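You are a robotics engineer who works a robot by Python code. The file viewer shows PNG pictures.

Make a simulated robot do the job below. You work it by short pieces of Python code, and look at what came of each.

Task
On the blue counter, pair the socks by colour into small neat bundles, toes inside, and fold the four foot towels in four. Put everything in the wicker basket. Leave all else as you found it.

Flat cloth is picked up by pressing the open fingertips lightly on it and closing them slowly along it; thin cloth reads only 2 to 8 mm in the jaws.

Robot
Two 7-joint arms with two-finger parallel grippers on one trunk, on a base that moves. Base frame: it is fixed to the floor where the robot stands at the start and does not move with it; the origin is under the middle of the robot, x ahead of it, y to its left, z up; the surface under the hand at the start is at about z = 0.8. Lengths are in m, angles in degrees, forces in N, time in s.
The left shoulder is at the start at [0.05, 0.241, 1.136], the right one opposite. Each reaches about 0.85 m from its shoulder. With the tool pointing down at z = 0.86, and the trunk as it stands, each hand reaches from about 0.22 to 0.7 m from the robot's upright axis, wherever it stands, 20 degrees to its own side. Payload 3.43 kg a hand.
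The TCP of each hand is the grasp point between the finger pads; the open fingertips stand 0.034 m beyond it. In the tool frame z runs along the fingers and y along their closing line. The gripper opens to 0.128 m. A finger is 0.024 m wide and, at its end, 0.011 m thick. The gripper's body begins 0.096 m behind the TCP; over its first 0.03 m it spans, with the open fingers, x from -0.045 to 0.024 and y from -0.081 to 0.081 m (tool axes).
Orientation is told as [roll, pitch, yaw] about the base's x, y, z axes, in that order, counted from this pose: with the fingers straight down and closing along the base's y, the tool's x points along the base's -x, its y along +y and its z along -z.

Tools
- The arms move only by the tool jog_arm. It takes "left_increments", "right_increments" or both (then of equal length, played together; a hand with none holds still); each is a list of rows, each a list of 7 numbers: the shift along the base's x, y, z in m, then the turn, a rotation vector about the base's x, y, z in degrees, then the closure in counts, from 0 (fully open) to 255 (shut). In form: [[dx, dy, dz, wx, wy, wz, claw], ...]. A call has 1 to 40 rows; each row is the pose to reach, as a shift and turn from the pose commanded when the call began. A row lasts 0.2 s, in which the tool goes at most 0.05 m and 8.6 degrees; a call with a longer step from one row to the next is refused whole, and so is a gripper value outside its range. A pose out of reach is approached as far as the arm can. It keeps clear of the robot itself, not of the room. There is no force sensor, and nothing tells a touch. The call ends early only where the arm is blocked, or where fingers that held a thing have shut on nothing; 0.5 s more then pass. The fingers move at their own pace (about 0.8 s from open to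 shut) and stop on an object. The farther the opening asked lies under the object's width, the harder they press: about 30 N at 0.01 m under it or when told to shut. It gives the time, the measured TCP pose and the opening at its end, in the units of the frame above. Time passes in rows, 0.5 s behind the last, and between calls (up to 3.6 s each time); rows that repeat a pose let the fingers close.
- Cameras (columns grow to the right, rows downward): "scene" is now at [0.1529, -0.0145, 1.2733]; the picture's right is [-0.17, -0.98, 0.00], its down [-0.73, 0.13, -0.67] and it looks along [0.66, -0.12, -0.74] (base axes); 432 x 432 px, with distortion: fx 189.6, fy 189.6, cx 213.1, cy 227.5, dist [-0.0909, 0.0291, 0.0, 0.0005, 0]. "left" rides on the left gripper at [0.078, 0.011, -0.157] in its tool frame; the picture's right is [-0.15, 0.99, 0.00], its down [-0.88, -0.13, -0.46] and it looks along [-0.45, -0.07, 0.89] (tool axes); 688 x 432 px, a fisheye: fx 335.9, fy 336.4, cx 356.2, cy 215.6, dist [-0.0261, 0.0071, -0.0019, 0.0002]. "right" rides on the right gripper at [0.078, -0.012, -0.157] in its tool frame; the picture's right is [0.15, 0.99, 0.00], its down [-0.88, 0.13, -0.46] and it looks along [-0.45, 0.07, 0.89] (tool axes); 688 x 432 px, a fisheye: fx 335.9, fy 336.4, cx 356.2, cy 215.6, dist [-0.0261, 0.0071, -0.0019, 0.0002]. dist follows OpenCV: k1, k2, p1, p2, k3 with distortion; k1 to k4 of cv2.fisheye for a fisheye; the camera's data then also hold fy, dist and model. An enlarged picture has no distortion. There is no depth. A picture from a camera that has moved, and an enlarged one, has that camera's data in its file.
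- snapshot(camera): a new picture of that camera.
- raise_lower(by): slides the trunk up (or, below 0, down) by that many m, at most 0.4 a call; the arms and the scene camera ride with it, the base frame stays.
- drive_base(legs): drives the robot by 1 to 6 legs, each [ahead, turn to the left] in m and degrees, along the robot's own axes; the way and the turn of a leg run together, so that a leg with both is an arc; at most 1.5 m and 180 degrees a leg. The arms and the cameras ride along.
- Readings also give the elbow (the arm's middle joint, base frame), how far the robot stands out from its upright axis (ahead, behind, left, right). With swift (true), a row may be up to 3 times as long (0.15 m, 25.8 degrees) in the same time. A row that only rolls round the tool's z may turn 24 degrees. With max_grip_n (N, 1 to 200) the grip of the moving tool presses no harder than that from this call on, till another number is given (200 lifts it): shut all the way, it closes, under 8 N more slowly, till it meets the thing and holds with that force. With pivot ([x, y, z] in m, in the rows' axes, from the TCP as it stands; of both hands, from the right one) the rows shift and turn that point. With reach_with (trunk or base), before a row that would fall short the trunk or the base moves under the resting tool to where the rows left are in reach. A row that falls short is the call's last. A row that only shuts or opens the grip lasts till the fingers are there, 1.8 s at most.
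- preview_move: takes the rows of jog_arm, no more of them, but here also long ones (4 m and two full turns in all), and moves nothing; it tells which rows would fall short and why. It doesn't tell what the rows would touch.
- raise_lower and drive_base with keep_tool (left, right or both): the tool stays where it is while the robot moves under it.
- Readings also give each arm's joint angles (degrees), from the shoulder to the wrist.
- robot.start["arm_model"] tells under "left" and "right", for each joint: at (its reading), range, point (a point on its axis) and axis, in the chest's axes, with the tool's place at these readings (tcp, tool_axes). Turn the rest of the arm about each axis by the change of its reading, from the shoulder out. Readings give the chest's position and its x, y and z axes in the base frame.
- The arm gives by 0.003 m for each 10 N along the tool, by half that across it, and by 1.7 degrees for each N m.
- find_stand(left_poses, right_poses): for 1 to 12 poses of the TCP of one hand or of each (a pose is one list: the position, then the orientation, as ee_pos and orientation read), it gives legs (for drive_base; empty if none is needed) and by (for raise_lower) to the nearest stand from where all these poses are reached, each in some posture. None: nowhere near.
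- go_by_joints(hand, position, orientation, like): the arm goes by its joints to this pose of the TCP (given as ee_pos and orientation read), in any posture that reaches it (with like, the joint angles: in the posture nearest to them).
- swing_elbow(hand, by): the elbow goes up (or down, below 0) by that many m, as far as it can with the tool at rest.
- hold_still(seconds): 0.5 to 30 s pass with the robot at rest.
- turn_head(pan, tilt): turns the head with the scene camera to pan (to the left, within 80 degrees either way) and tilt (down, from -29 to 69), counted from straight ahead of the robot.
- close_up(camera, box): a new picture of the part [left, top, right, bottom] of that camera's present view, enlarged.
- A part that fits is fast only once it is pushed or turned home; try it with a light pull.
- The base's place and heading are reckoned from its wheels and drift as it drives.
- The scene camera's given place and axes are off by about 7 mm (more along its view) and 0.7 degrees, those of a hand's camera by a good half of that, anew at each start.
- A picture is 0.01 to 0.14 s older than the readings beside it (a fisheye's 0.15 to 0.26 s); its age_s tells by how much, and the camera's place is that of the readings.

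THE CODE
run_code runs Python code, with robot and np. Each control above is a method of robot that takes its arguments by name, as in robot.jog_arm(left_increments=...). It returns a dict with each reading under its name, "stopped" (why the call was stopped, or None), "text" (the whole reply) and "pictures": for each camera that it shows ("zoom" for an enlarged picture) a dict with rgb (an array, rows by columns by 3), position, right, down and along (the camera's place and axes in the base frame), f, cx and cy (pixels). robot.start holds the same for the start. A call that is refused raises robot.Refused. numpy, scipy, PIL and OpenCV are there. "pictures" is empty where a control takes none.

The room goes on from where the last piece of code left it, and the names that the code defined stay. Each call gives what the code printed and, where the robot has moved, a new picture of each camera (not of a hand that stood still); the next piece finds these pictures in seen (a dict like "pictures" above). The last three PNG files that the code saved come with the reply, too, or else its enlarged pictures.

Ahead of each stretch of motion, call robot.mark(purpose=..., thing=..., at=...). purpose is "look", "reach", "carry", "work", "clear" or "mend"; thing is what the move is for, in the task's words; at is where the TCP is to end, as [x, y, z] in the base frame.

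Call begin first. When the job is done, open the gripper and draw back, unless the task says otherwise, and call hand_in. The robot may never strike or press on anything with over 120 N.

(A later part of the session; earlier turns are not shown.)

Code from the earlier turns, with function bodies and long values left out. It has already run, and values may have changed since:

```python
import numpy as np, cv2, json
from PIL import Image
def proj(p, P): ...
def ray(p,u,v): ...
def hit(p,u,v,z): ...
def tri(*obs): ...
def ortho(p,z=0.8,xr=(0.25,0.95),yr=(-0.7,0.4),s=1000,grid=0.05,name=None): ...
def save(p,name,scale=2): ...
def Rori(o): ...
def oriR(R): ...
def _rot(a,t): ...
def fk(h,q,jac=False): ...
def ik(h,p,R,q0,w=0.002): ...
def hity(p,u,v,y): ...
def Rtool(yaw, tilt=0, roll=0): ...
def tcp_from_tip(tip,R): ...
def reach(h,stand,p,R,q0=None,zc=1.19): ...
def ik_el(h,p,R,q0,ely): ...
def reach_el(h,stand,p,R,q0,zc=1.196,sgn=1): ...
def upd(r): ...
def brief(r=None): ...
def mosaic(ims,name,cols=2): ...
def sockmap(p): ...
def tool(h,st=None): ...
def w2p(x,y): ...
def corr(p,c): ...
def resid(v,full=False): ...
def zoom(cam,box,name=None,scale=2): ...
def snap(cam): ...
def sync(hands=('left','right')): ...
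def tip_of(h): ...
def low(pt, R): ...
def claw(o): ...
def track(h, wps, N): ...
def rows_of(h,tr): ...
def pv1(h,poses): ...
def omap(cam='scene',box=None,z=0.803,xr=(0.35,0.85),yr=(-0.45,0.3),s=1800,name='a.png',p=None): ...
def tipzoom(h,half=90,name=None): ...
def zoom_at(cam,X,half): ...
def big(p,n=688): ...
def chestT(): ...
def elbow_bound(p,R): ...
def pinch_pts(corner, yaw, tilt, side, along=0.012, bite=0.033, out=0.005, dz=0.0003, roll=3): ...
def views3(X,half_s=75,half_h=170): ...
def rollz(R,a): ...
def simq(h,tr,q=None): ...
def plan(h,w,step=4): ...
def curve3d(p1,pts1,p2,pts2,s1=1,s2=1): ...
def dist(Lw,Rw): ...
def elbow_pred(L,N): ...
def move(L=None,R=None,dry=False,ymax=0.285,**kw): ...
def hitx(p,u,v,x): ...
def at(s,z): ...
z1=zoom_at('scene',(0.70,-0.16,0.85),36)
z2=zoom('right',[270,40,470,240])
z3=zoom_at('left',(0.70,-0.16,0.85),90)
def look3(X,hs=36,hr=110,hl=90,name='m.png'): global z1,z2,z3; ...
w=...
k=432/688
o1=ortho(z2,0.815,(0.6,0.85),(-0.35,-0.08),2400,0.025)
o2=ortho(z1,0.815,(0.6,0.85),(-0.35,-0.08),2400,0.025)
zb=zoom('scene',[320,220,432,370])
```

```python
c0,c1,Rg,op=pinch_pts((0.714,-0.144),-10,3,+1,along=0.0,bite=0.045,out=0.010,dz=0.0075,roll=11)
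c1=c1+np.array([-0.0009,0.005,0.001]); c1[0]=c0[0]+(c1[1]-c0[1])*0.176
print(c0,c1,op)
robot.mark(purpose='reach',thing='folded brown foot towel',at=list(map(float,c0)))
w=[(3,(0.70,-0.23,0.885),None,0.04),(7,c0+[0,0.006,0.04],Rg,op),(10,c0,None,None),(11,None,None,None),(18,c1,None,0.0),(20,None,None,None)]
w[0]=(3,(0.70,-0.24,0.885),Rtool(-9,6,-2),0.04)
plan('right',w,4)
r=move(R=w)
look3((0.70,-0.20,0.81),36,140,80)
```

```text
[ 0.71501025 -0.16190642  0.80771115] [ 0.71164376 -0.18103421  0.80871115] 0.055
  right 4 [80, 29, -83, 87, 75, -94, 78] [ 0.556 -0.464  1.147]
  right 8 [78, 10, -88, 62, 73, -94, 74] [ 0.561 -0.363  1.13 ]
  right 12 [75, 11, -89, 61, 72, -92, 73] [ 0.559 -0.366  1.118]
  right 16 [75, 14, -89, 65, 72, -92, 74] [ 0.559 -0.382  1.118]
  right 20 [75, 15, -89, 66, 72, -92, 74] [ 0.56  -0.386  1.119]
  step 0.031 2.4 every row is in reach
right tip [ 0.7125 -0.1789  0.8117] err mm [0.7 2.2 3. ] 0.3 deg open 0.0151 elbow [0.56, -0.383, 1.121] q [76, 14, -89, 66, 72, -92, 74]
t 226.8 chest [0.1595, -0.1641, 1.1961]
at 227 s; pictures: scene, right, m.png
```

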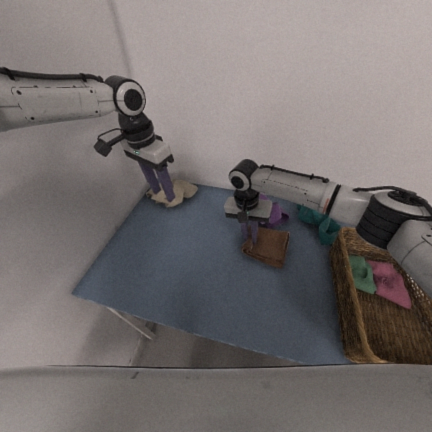

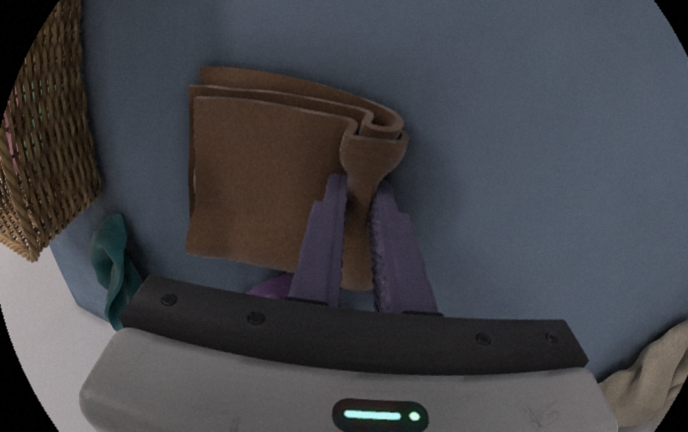

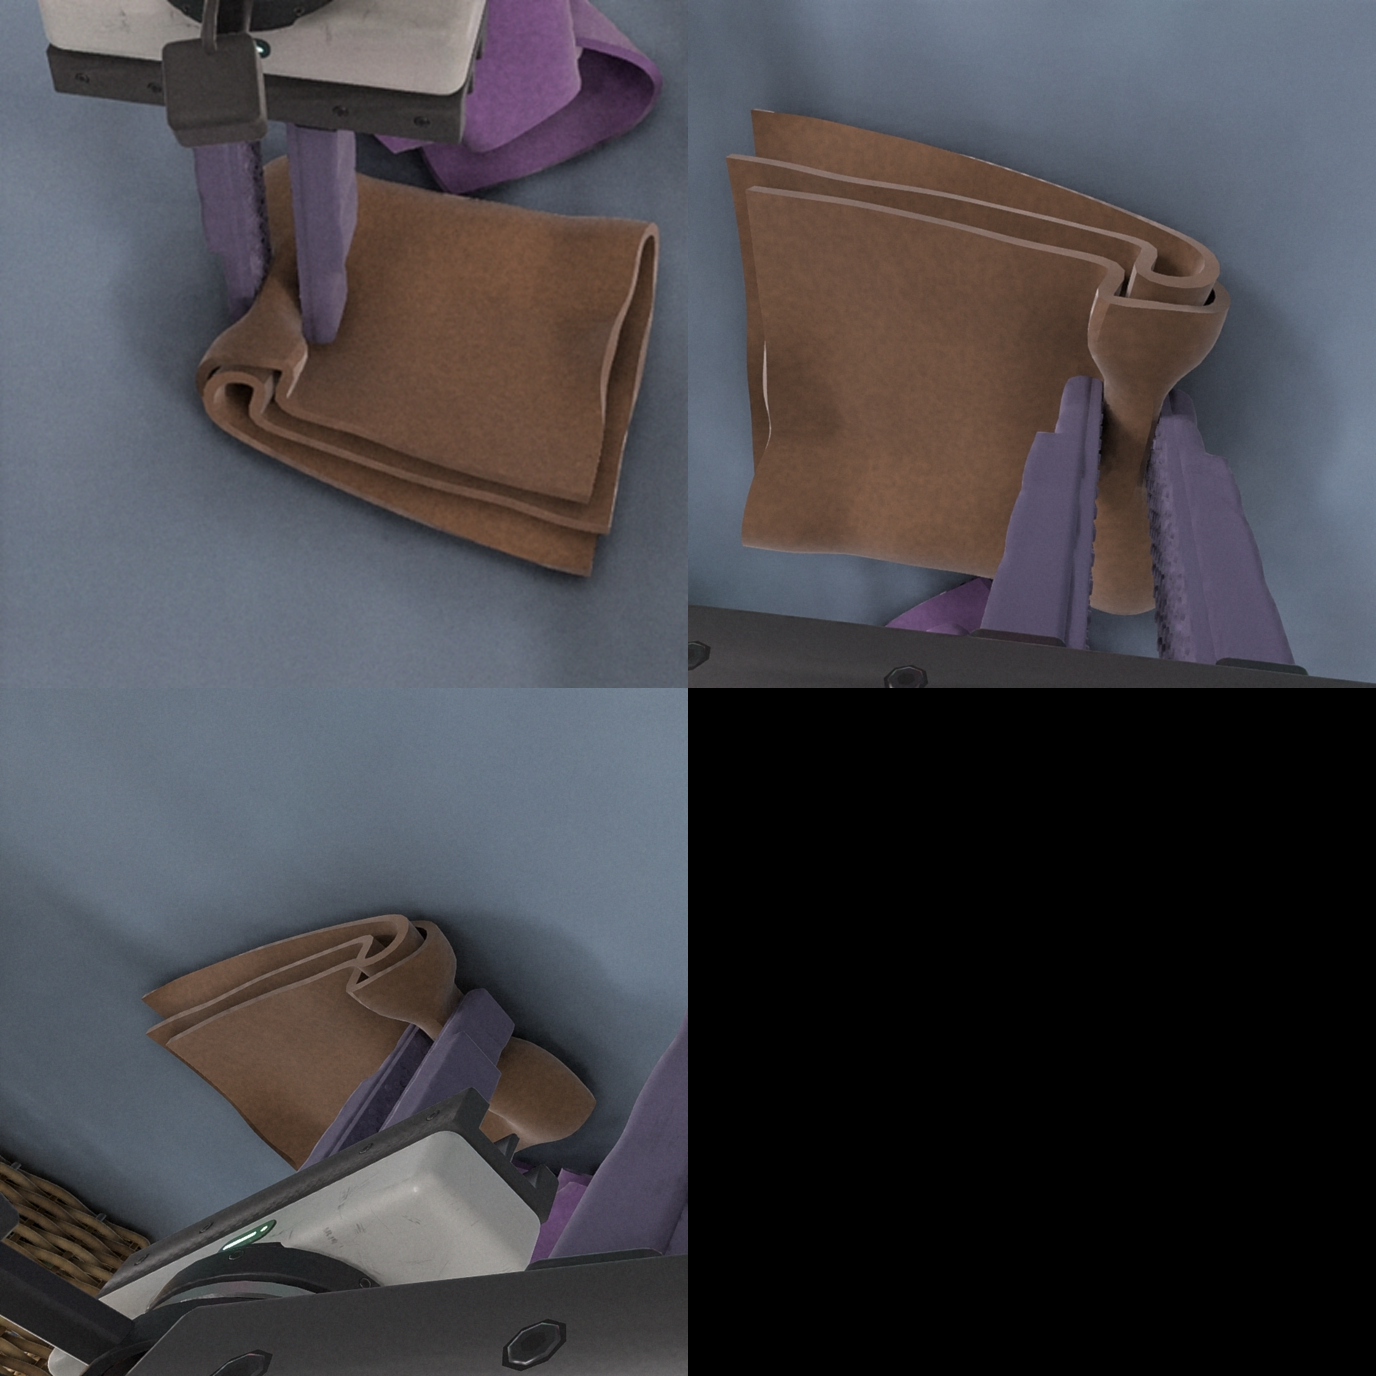

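```python
robot.mark(purpose='carry',thing='folded brown foot towel',at=[0.487,-0.60,1.0])
t0=tip_of('right')
w=[(5,t0+[-0.005,-0.02,0.11],None,None),(10,(0.61,-0.33,1.055),Rtool(-6,1,-6),None),(15,(0.505,-0.51,1.075),Rtool(-3,0,-4),None),(19,(0.487,-0.60,1.0),Rtool(-2,0,-4),None)]
plan('right',w,4)
r=move(R=w)
z1=zoom('scene',[310,190,432,370]); z2=zoom('right',[0,0,688,30])
mosaic([big(z1),cv2.resize(z2['rgb'],(688,688))],'m.png')
```

```text
right 4 [82, 19, -85, 74, 77, -100, 76] [ 0.566 -0.409  1.159]
  right 8 [91, 36, -76, 96, 89, -112, 79] [ 0.549 -0.499  1.206]
  right 12 [94, 66, -66, 121, 105, -118, 75] [ 0.454 -0.63   1.215]
  right 16 [94, 98, -63, 127, 106, -117, 46] [ 0.294 -0.698  1.203]
  right 19 [90, 113, -74, 127, 96, -104, 29] [ 0.219 -0.698  1.202]
  step 0.050 1.3 right hand would fall short: row 15, 16, 17, 18, 19 (row 15: joint 1, 6 at its end (1 is at the shoulder); short by 0.021 m and 0.0 degrees; another posture of 
right rows 19 max step 0.050 m 1.3 deg
preview: right hand would fall short: row 15, 16, 17, 18, 19 (row 15: joint 1, 6 at its end (1 is at the shoulder); short by 0.021 m and 0.0 degrees; another posture of the arm reaches the last pose; with reach_with the robot looks for a place from which the rows are in reach)
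Traceback (most recent call last):
  File "code101", line 5, in <module>
    r=move(R=w)
  File "code82", line 16, in move
    return _move(L,R,dry=dry,**kw)
  File "code21", line 43, in move
    raise RuntimeError('not in reach')
RuntimeError: not in reach
at 227 s; pictures: scene
```

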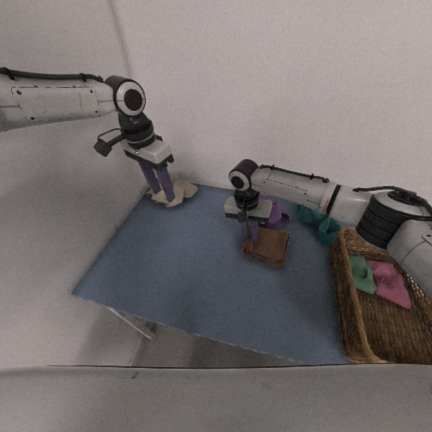

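```python
w=[(5,t0+[-0.005,-0.02,0.11],Rtool(-9,3,-6),None),(11,(0.61,-0.33,1.055),Rtool(-6,5,8),None),(16,(0.515,-0.51,1.07),Rtool(-3,4,14),None),(20,(0.487,-0.60,1.0),Rtool(-2,0,4),None)]
plan('right',w,2)
w2=w+[(24,(0.487,-0.63,0.93),Rtool(-2,0,0),None),(32,(0.487,-0.515,0.83),Rtool(-2,0,-11),None)]
plan('right',w2,4)
```

```text
right 2 [77, 18, -87, 71, 74, -93, 75] [ 0.562 -0.404  1.132]
  right 4 [82, 23, -84, 78, 77, -97, 76] [ 0.564 -0.428  1.157]
  right 6 [85, 29, -80, 86, 81, -100, 76] [ 0.56  -0.462  1.176]
  right 8 [88, 40, -74, 100, 87, -103, 78] [ 0.54  -0.521  1.194]
  right 10 [90, 55, -68, 113, 96, -104, 78] [ 0.499 -0.586  1.204]
  right 12 [89, 70, -62, 122, 103, -103, 71] [ 0.435 -0.645  1.204]
  right 14 [89, 91, -59, 126, 111, -101, 56] [ 0.335 -0.691  1.206]
  right 16 [90, 107, -61, 123, 116, -102, 38] [ 0.25  -0.7    1.206]
  right 18 [88, 114, -67, 121, 110, -102, 26] [ 0.212 -0.697  1.208]
  right 20 [85, 116, -72, 122, 103, -99, 21] [ 0.201 -0.695  1.212]
  step 0.046 2.7 every row is in reach
  right 4 [82, 23, -84, 78, 77, -97, 76] [ 0.564 -0.428  1.157]
  right 8 [88, 40, -74, 100, 87, -103, 78] [ 0.54  -0.521  1.194]
  right 12 [89, 70, -62, 122, 103, -103, 71] [ 0.435 -0.645  1.204]
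  right 16 [90, 107, -61, 123, 116, -102, 38] [ 0.25  -0.7    1.206]
  right 20 [85, 116, -72, 122, 103, -99, 21] [ 0.201 -0.695  1.212]
  right 24 [82, 118, -84, 122, 92, -87, 18] [ 0.193 -0.693  1.216]
  right 28 [77, 109, -94, 132, 78, -79, 39] [ 0.242 -0.7    1.213]
  right 32 [73, 93, -99, 137, 66, -82, 61] [ 0.322 -0.694  1.193]
  step 0.046 2.7 every row is in reach
at 227 s; pictures: scene
```

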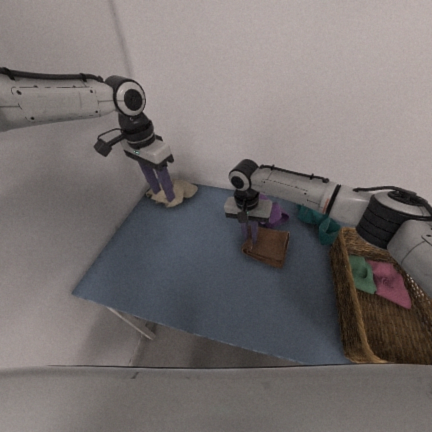

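```python
r=move(R=w)
z1=zoom('scene',[310,190,432,370]); z2=zoom('right',[0,0,688,30])
mosaic([big(z1),cv2.resize(z2['rgb'],(688,688))],'m.png')
```

```text
right tip [ 0.4866 -0.599   0.9995] err mm [-0.4  1.1 -0.5] 0.1 deg open 0.009 elbow [0.201, -0.695, 1.211] q [85, 116, -72, 122, 103, -99, 22]
t 231.2 chest [0.16, -0.1642, 1.1956]
at 231 s; pictures: scene, right, m.png
```

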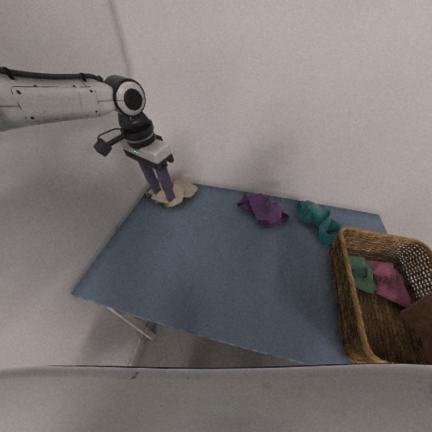

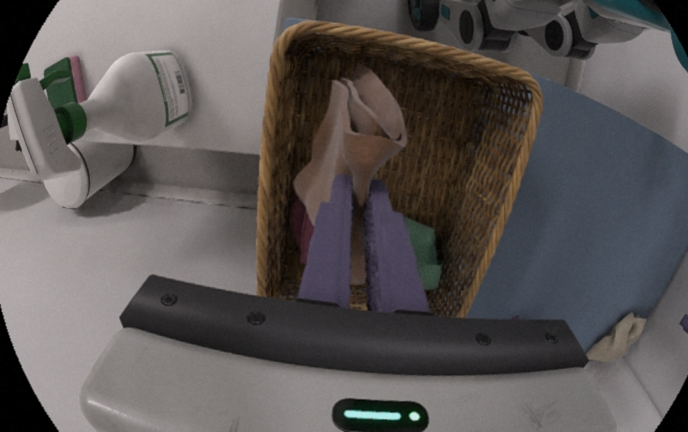

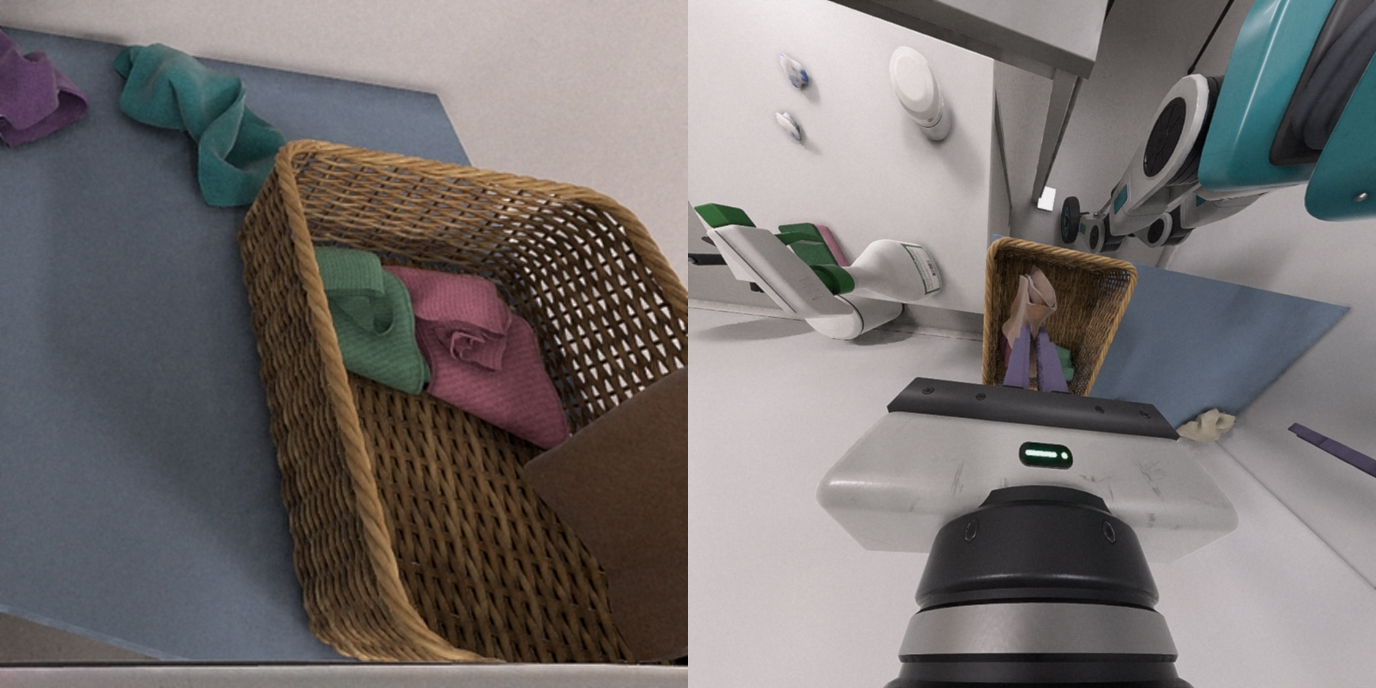

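```python
z2=zoom('right',[260,30,460,230]); z1=zoom('scene',[372,270,432,365])
pl=snap('left'); print(proj(pl,np.array([0.487,-0.6,0.93])))
z3=zoom('left',[0,20,120,200])
mosaic([big(z1),cv2.resize(z2['rgb'],(688,688)),cv2.resize(z3['rgb'],(688,688))],'m.png')
```

```text
[ -1.63231481 280.64815822]
at 233 s; pictures: m.png
```

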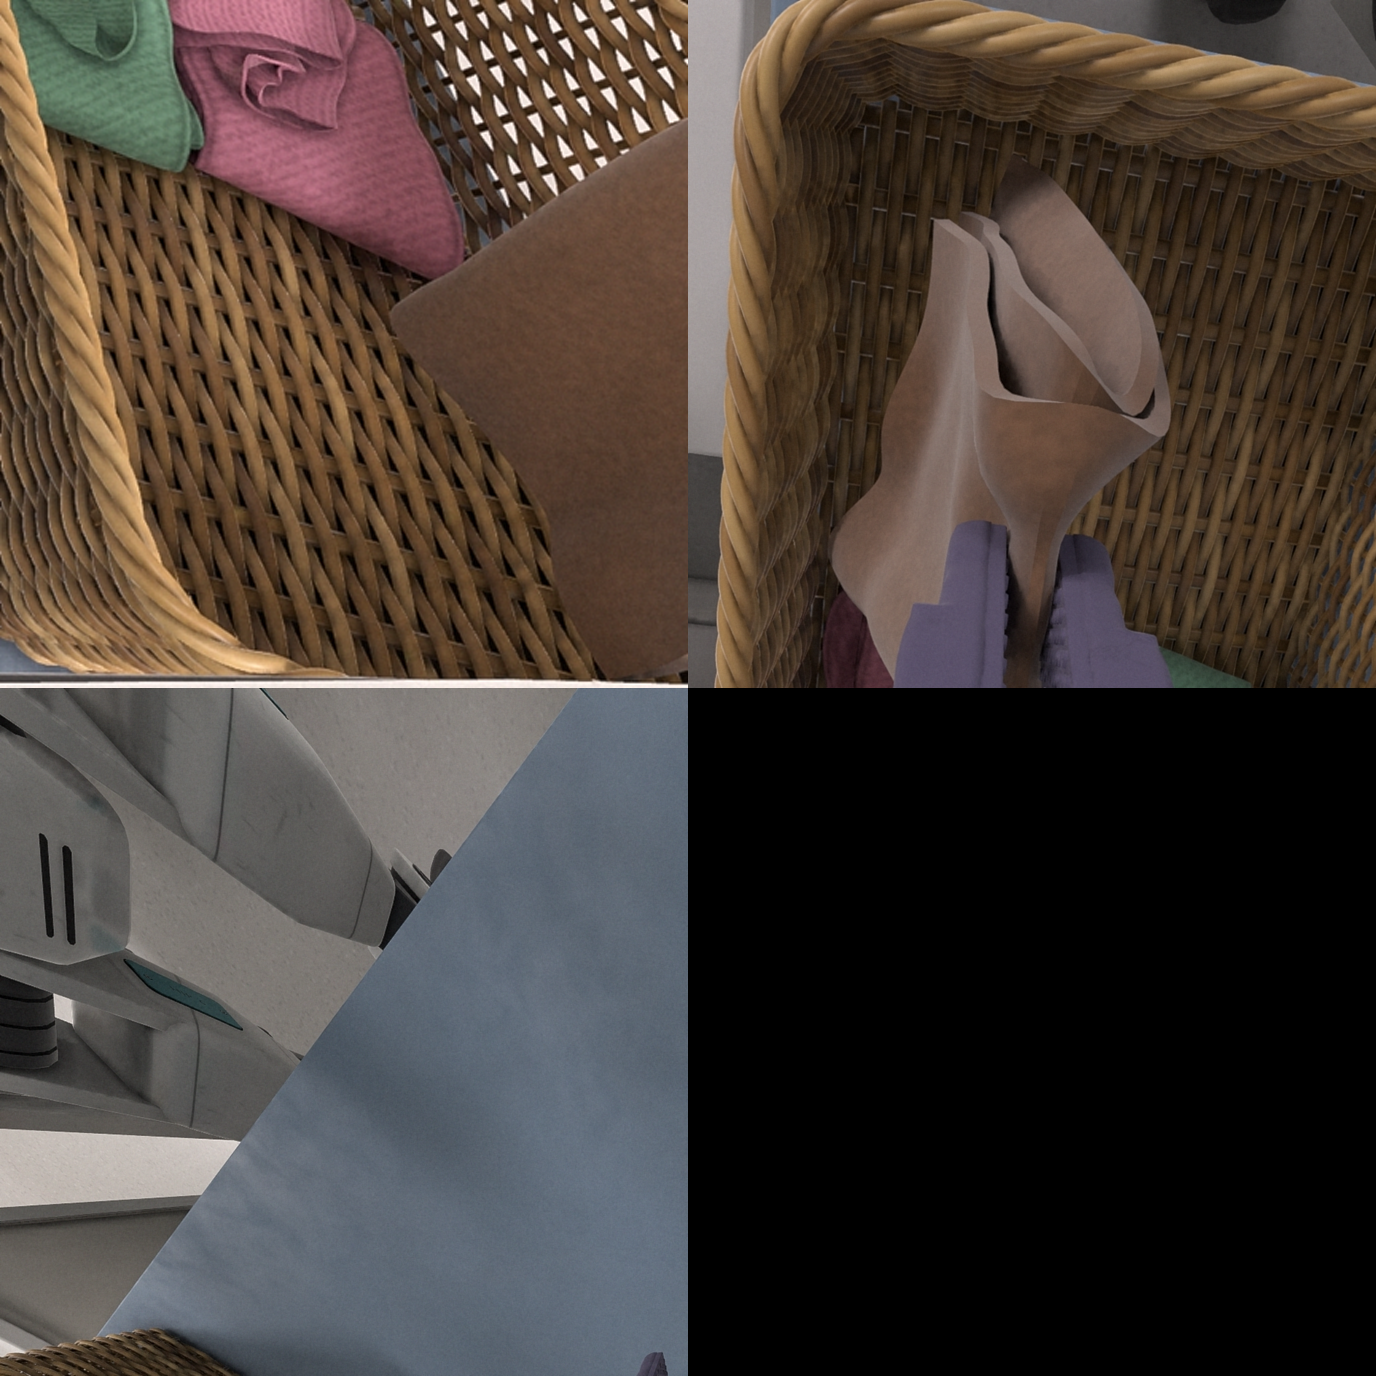

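```python
print(hity(z1,392*k,315*k,-0.61),hity(z1,600*k,680*k,-0.60))
robot.mark(purpose='carry',thing='folded brown foot towel',at=[0.486,-0.514,0.826])
w=[(3,(0.484,-0.615,0.95),Rtool(-2,0,2),None),(6,(0.485,-0.585,0.905),Rtool(-2,0,0),None),(12,(0.486,-0.514,0.826),Rtool(-2,0,-5),None)]
r=move(R=w)
z1=zoom('scene',[340,260,432,365]); z2=zoom('right',[150,0,500,300])
mosaic([big(z1),cv2.resize(z2['rgb'],(688,688))],'m.png')
```

```text
[ 0.537093   -0.61        0.81945152] [ 0.42081441 -0.6         0.84410178]
right tip [ 0.4866 -0.5136  0.8274] err mm [0.4 0.4 1.4] 0.5 deg open 0.009 elbow [0.296, -0.698, 1.201] q [72, 99, -98, 136, 70, -74, 54]
t 235.7 chest [0.1597, -0.1641, 1.1954]
at 236 s; pictures: scene, right, m.png
```

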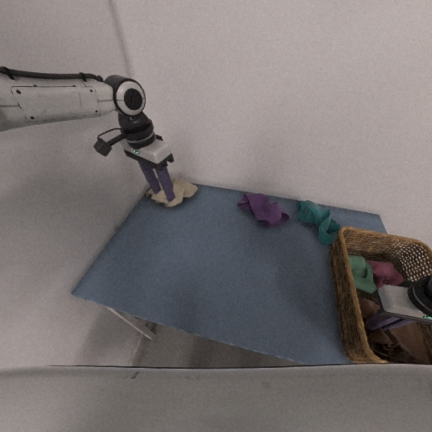

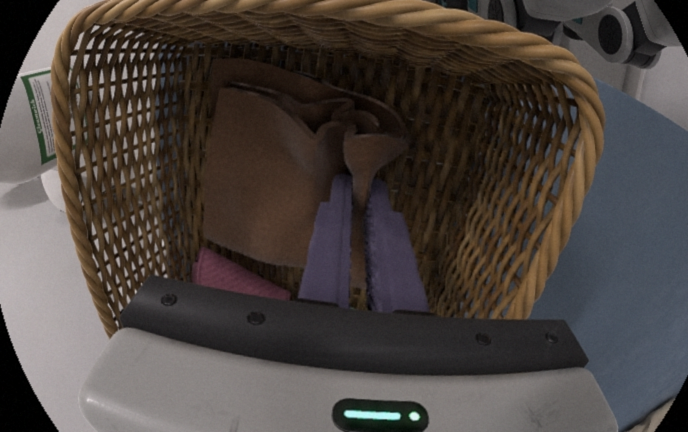

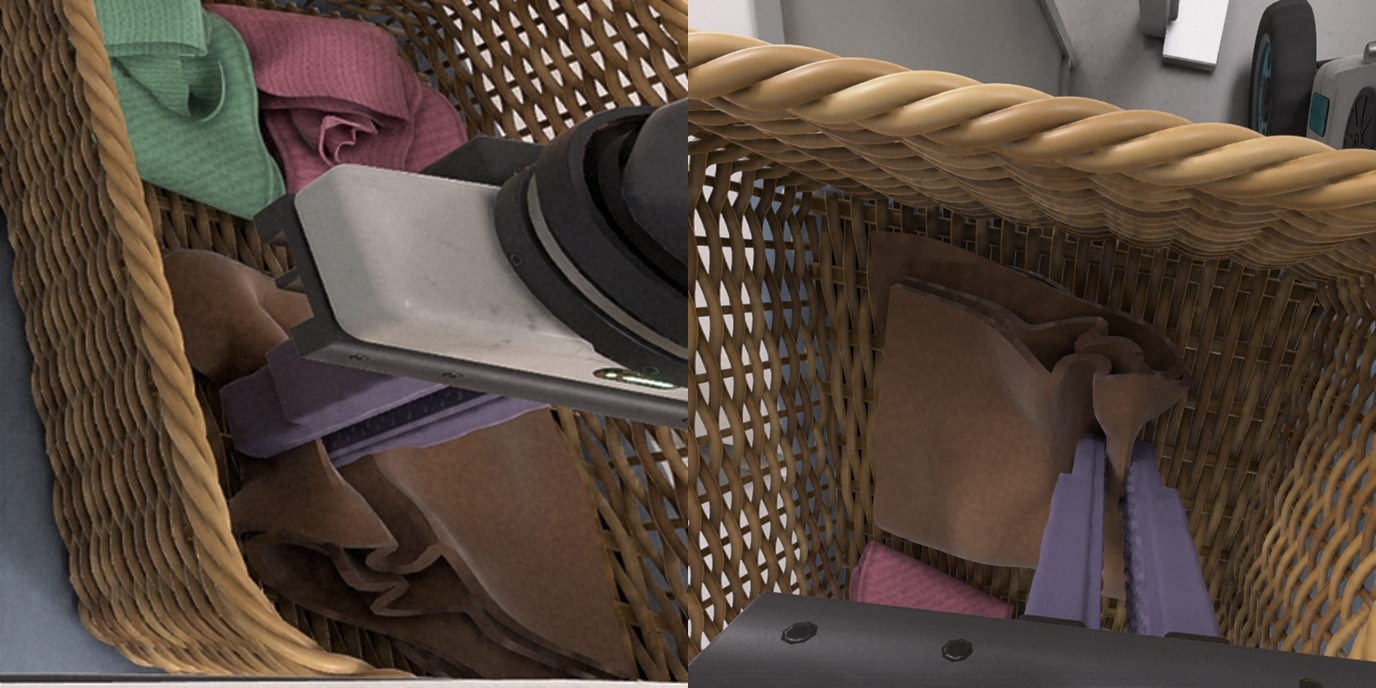

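```python
def bright(im,g=0.6): return (255*(im/255.)**g).astype(np.uint8)
o1=bright(ortho(z2,0.82,(0.38,0.62),(-0.70,-0.42),2400,0.02))
z2b=zoom('right',[270,70,430,230])
Image.fromarray(np.hstack([cv2.resize(o1,(int(o1.shape[1]*688/o1.shape[0]),688)),bright(z2b['rgb'])])).save('o1.png')
```

```text
at 236 s; pictures: o1.png
```

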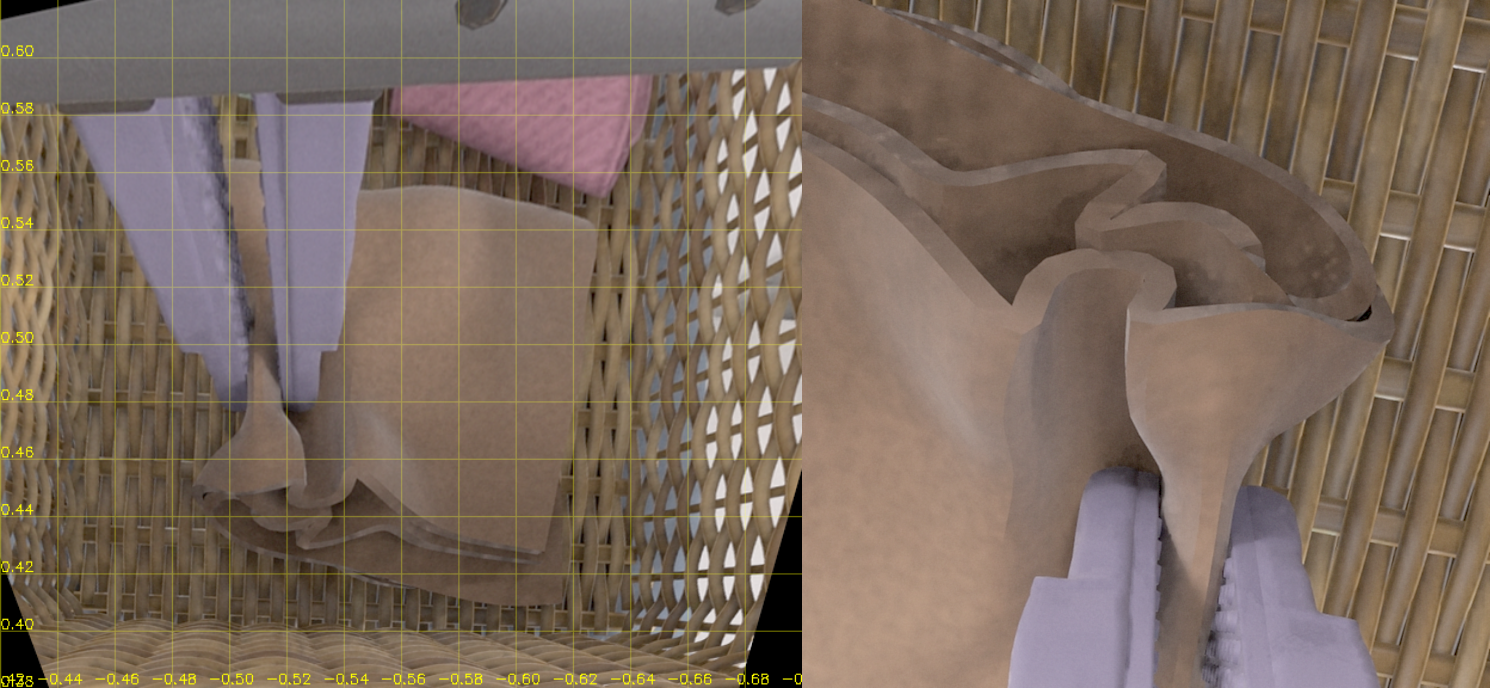

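```python
robot.mark(purpose='carry',thing='folded brown foot towel',at=[0.487,-0.487,0.828])
w=[(4,(0.487,-0.487,0.829),Rtool(-2,0,1),None)]
r=move(R=w)
z2=zoom('right',[150,0,500,300]); z2b=zoom('right',[270,70,430,230])
o1=bright(ortho(z2,0.82,(0.38,0.62),(-0.70,-0.42),2400,0.02))
Image.fromarray(np.hstack([cv2.resize(o1,(int(o1.shape[1]*688/o1.shape[0]),688)),bright(z2b['rgb'])])).save('o1.png')
```

```text
right tip [ 0.487  -0.487   0.8295] err mm [-0.1  0.2  0.5] 0.5 deg open 0.009 elbow [0.295, -0.698, 1.202] q [72, 99, -97, 136, 74, -71, 53]
t 236.8 chest [0.1598, -0.1642, 1.1953]
at 237 s; pictures: scene, right, o1.png
```

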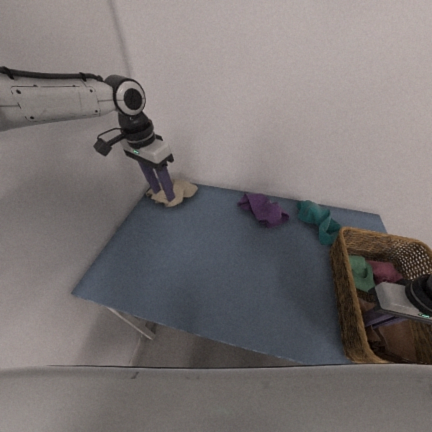

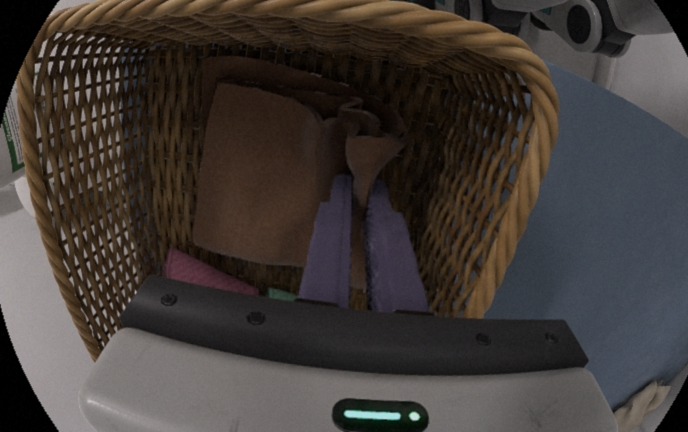

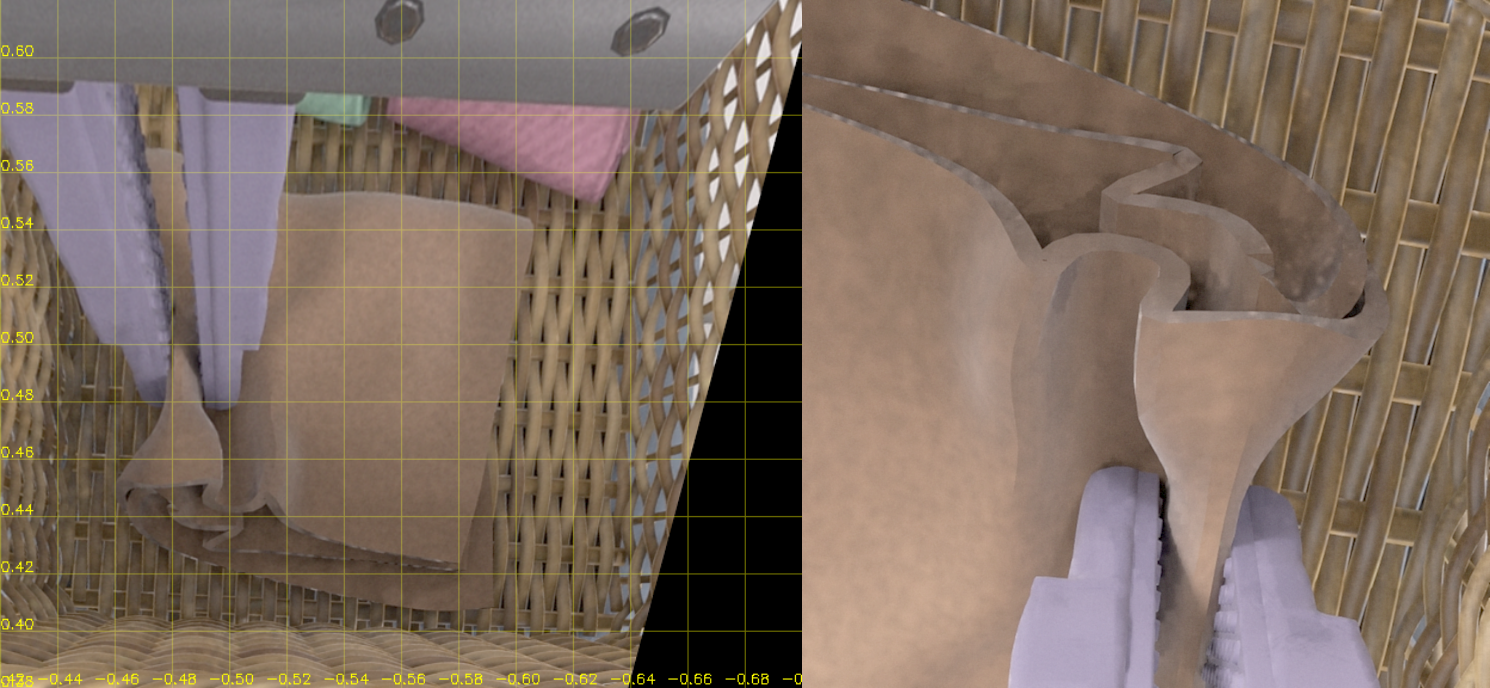

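```python
robot.mark(purpose='mend',thing='folded brown foot towel',at=[0.49,-0.497,0.845])
w=[(4,(0.488,-0.535,0.925),Rtool(-2,0,0),None),(8,(0.49,-0.615,0.98),Rtool(-2,0,-2),None),(10,(0.49,-0.622,0.965),None,None),(14,(0.49,-0.555,0.915),Rtool(-2,0,-8),None),(19,(0.49,-0.503,0.852),Rtool(-2,0,-5),None)]
plan('right',w,4)
r=move(R=w)
def lookb(z=0.82):
    global z2,z2b
    z2=zoom('right',[150,0,500,300]); z2b=zoom('right',[230,50,430,250])
    o1=bright(ortho(z2,z,(0.38,0.62),(-0.70,-0.42),2400,0.02))
    Image.fromarray(np.hstack([cv2.resize(o1,(int(o1.shape[1]*688/o1.shape[0]),688)),bright(z2b['rgb'])])).save('o1.png')
lookb()
```

```text
right 4 [81, 110, -83, 135, 91, -87, 39] [ 0.237 -0.699  1.211]
  right 8 [84, 115, -75, 124, 96, -97, 23] [ 0.206 -0.696  1.212]
  right 12 [82, 113, -81, 130, 89, -92, 31] [ 0.218 -0.697  1.214]
  right 16 [76, 102, -88, 137, 79, -85, 50] [ 0.278 -0.7    1.207]
  right 19 [73, 98, -92, 137, 74, -79, 55] [ 0.3   -0.698  1.201]
  step 0.035 1.5 every row is in reach
right tip [ 0.4909 -0.5028  0.8526] err mm [0.8 0.3 0.6] 0.4 deg open 0.009 elbow [0.301, -0.698, 1.201] q [73, 98, -92, 137, 74, -80, 56]
t 241.7 chest [0.16, -0.1642, 1.1954]
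at 242 s; pictures: scene, right, o1.png
```

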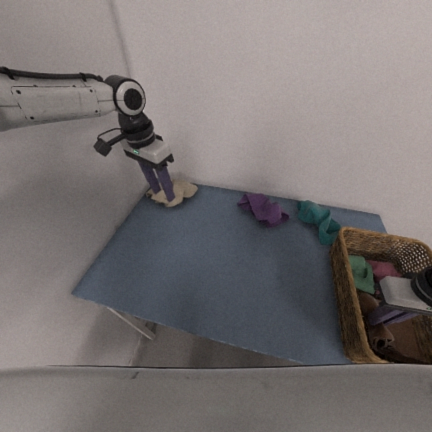

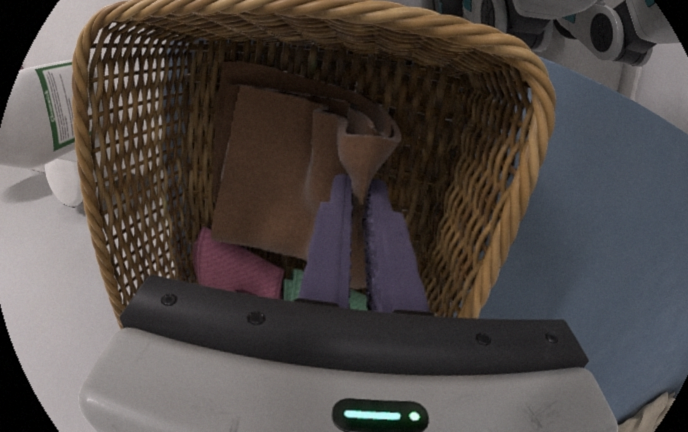

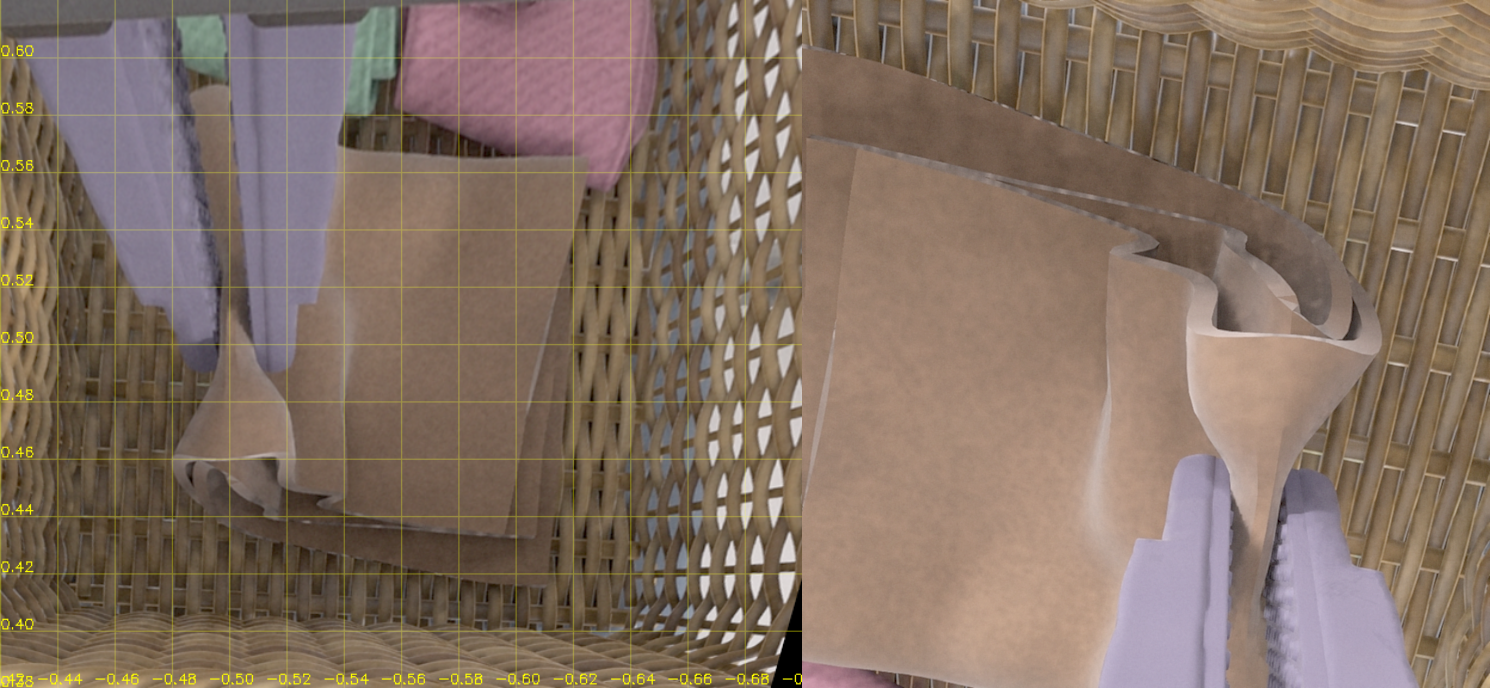

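```python
robot.mark(purpose='clear',thing='folded brown foot towel',at=[0.51,-0.50,0.96])
w=[(2,(0.49,-0.491,0.845),Rtool(-2,0,-3),None),(5,(0.49,-0.489,0.845),Rtool(-2,0,0),0.026),(6,None,None,None),(11,(0.51,-0.50,0.96),Rtool(-2,3,3),None)]
r=move(R=w)
lookb()
```

```text
right tip [ 0.5105 -0.499   0.9612] err mm [0.5 0.9 1.2] 0.3 deg open 0.0259 elbow [0.262, -0.7, 1.203] q [87, 105, -79, 135, 96, -90, 44]
t 244.4 chest [0.1602, -0.1641, 1.1953]
at 245 s; pictures: scene, right, o1.png
```

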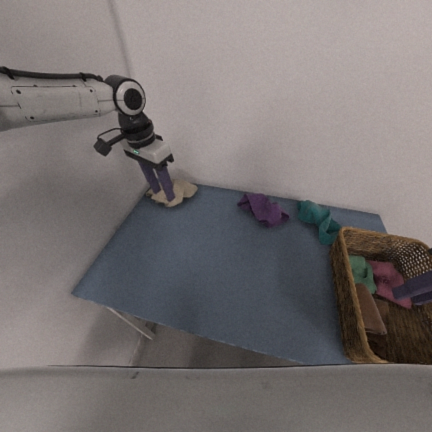

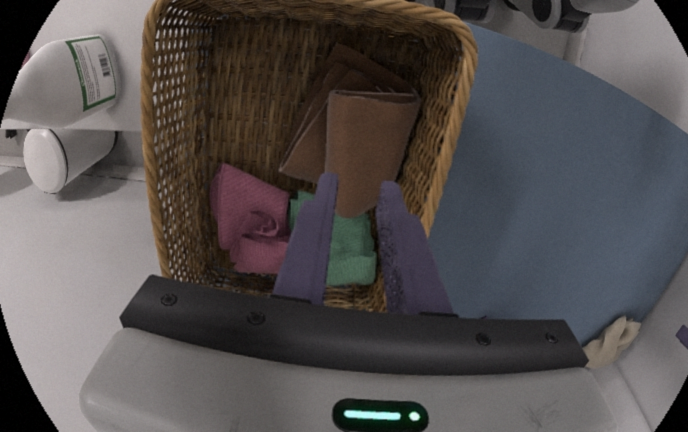

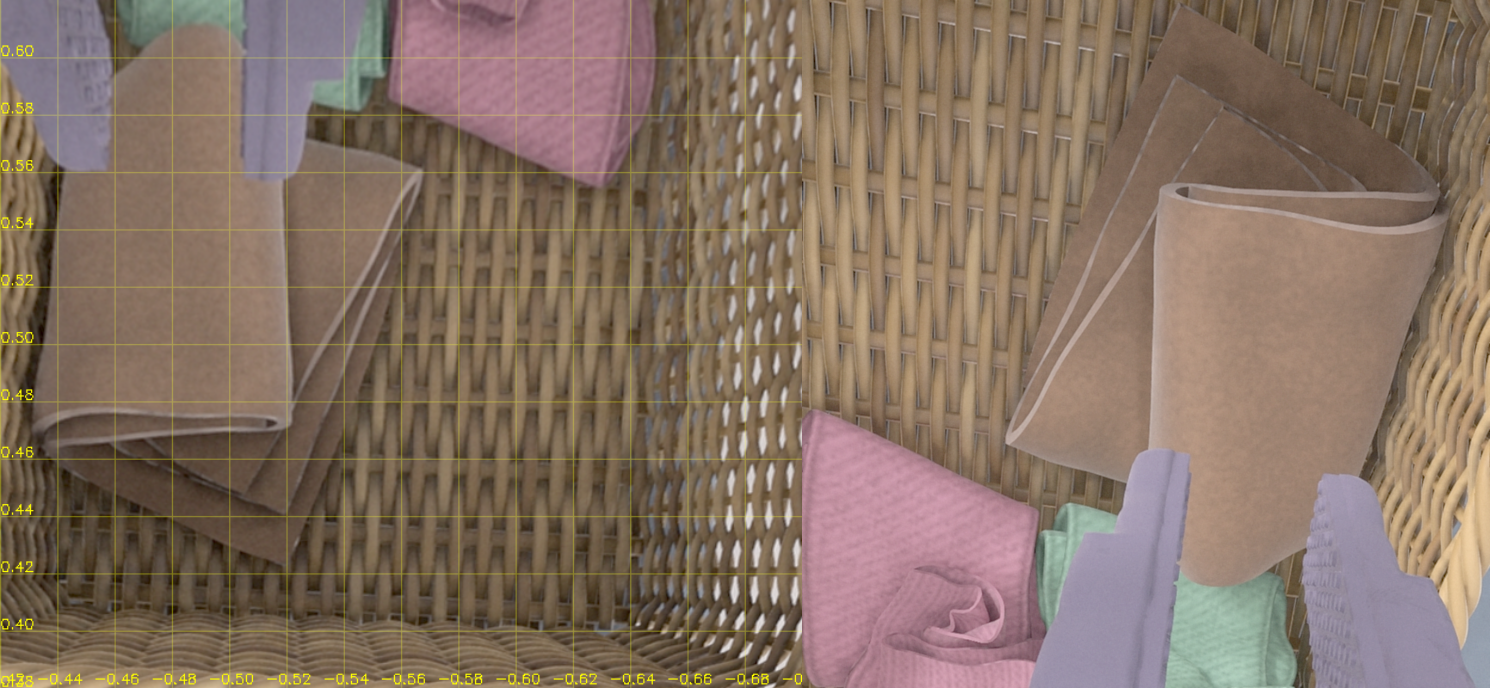

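```python
z1=zoom('scene',[345,275,410,345]); z2b=zoom('right',[270,35,450,225])
mosaic([bright(big(z1)),bright(cv2.resize(z2b['rgb'],(688,688)))],'m.png'); print(z2b['rgb'].shape,z1['rgb'].shape)
```

```text
(688, 688, 3) (432, 432, 3)
at 245 s; pictures: m.png
```

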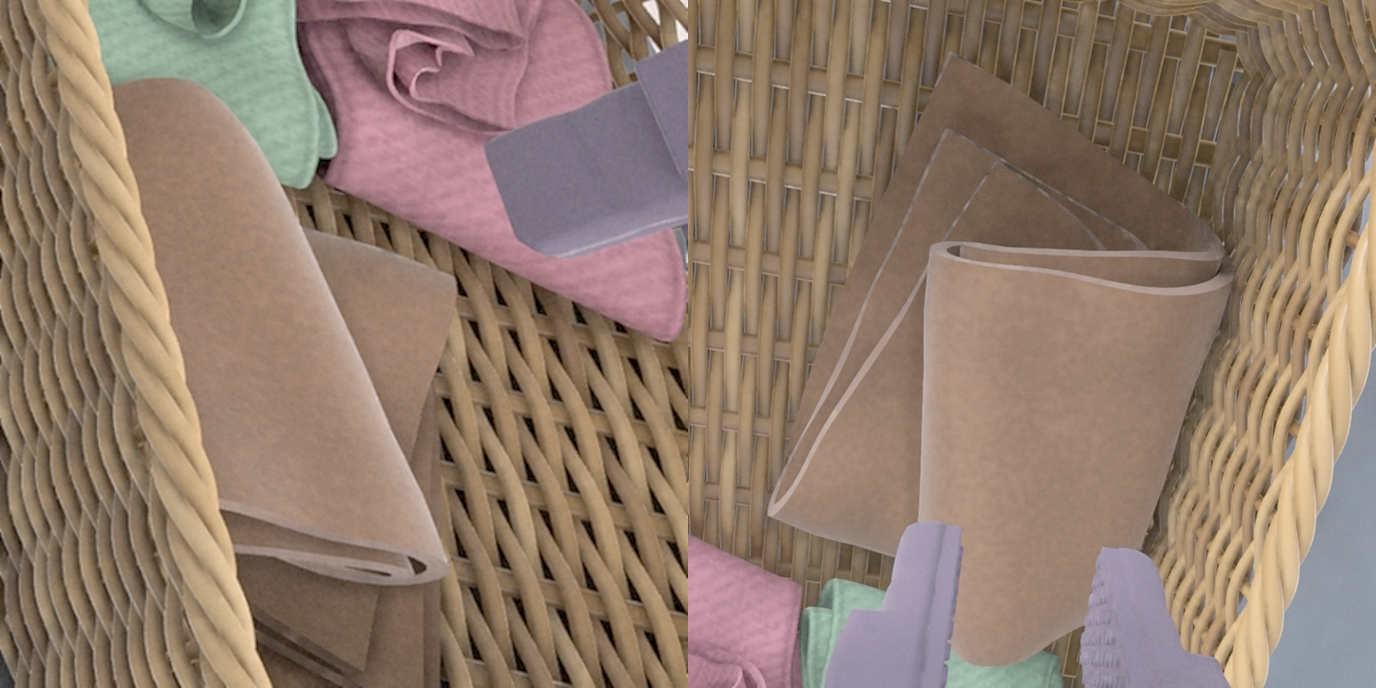

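```python
print('flap near crease',tri((z1,445*k,572*k),(z2b,932-688,246)))
print('flap far top',tri((z1,180*k,80*k),(z2b,1000-688,665)))
print('far free corner',tri((z1,454*k,280*k),(z2b,772-688,512)))
print('top layer near corner',tri((z1,364*k,675*k),(z2b,1000-688,162)))
for z in(0.84,0.85,0.86,0.87,0.88): print(z,hit(z2b,922-688,450,z).round(3),hit(z1,345*k,350*k,z).round(3),hit(z2b,1228-688,280,z).round(3))
print(tip_of('right'))
```

```text
flap near crease (array([ 0.46544249, -0.52189277,  0.85332302]), [0.0004715769300826875, 0.00047157693008266537])
flap far top (array([ 0.58432926, -0.49077104,  0.86408131]), [0.0001209496552722553, 0.00012094965527217269])
far free corner (array([ 0.54881717, -0.56362365,  0.84289269]), [0.00033950960516038333, 0.0003395096051603019])
top layer near corner (array([ 0.44382185, -0.5060544 ,  0.83607538]), [0.001903624255797682, 0.0019036242557977682])
0.84 [ 0.526 -0.52   0.84 ] [ 0.523 -0.528  0.84 ] [ 0.468 -0.439  0.84 ]
0.85 [ 0.522 -0.52   0.85 ] [ 0.519 -0.52   0.85 ] [ 0.466 -0.442  0.85 ]
0.86 [ 0.519 -0.52   0.86 ] [ 0.514 -0.512  0.86 ] [ 0.464 -0.444  0.86 ]
0.87 [ 0.515 -0.52   0.87 ] [ 0.51  -0.504  0.87 ] [ 0.463 -0.447  0.87 ]
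0.88 [ 0.512 -0.52   0.88 ] [ 0.506 -0.497  0.88 ] [ 0.461 -0.45   0.88 ]
[ 0.51 -0.5   0.96]
at 245 s; pictures: none, as the robot has not moved
```

```python
Rg=Rtool(5,0,30)
robot.mark(purpose='mend',thing='folded brown foot towel',at=[0.52,-0.512,0.842])
w=[(5,(0.521,-0.528,0.885),Rg,0.046),(8,(0.52,-0.5075,0.850),None,None),(9,None,None,None),(14,(0.52,-0.5115,0.8415),None,0.0),(16,None,None,None)]
plan('right',w,4)
r=move(R=w)
lookb(0.84)
```

```text
right 4 [85, 110, -96, 114, 112, -75, 7] [ 0.236 -0.7    1.201]
  right 8 [83, 105, -106, 109, 117, -66, -2] [ 0.26  -0.7    1.197]
  right 12 [83, 105, -107, 108, 117, -65, -3] [ 0.261 -0.7    1.197]
  right 16 [83, 105, -107, 107, 117, -65, -3] [ 0.262 -0.7    1.197]
  step 0.023 5.6 every row is in reach
right tip [ 0.5207 -0.5101  0.8429] err mm [0.6 1.3 1.4] 0.2 deg open 0.0086 elbow [0.262, -0.701, 1.198] q [82, 105, -107, 108, 118, -64, -4]
t 253.1 chest [0.1599, -0.164, 1.1954]
at 253 s; pictures: scene, right, o1.png
```

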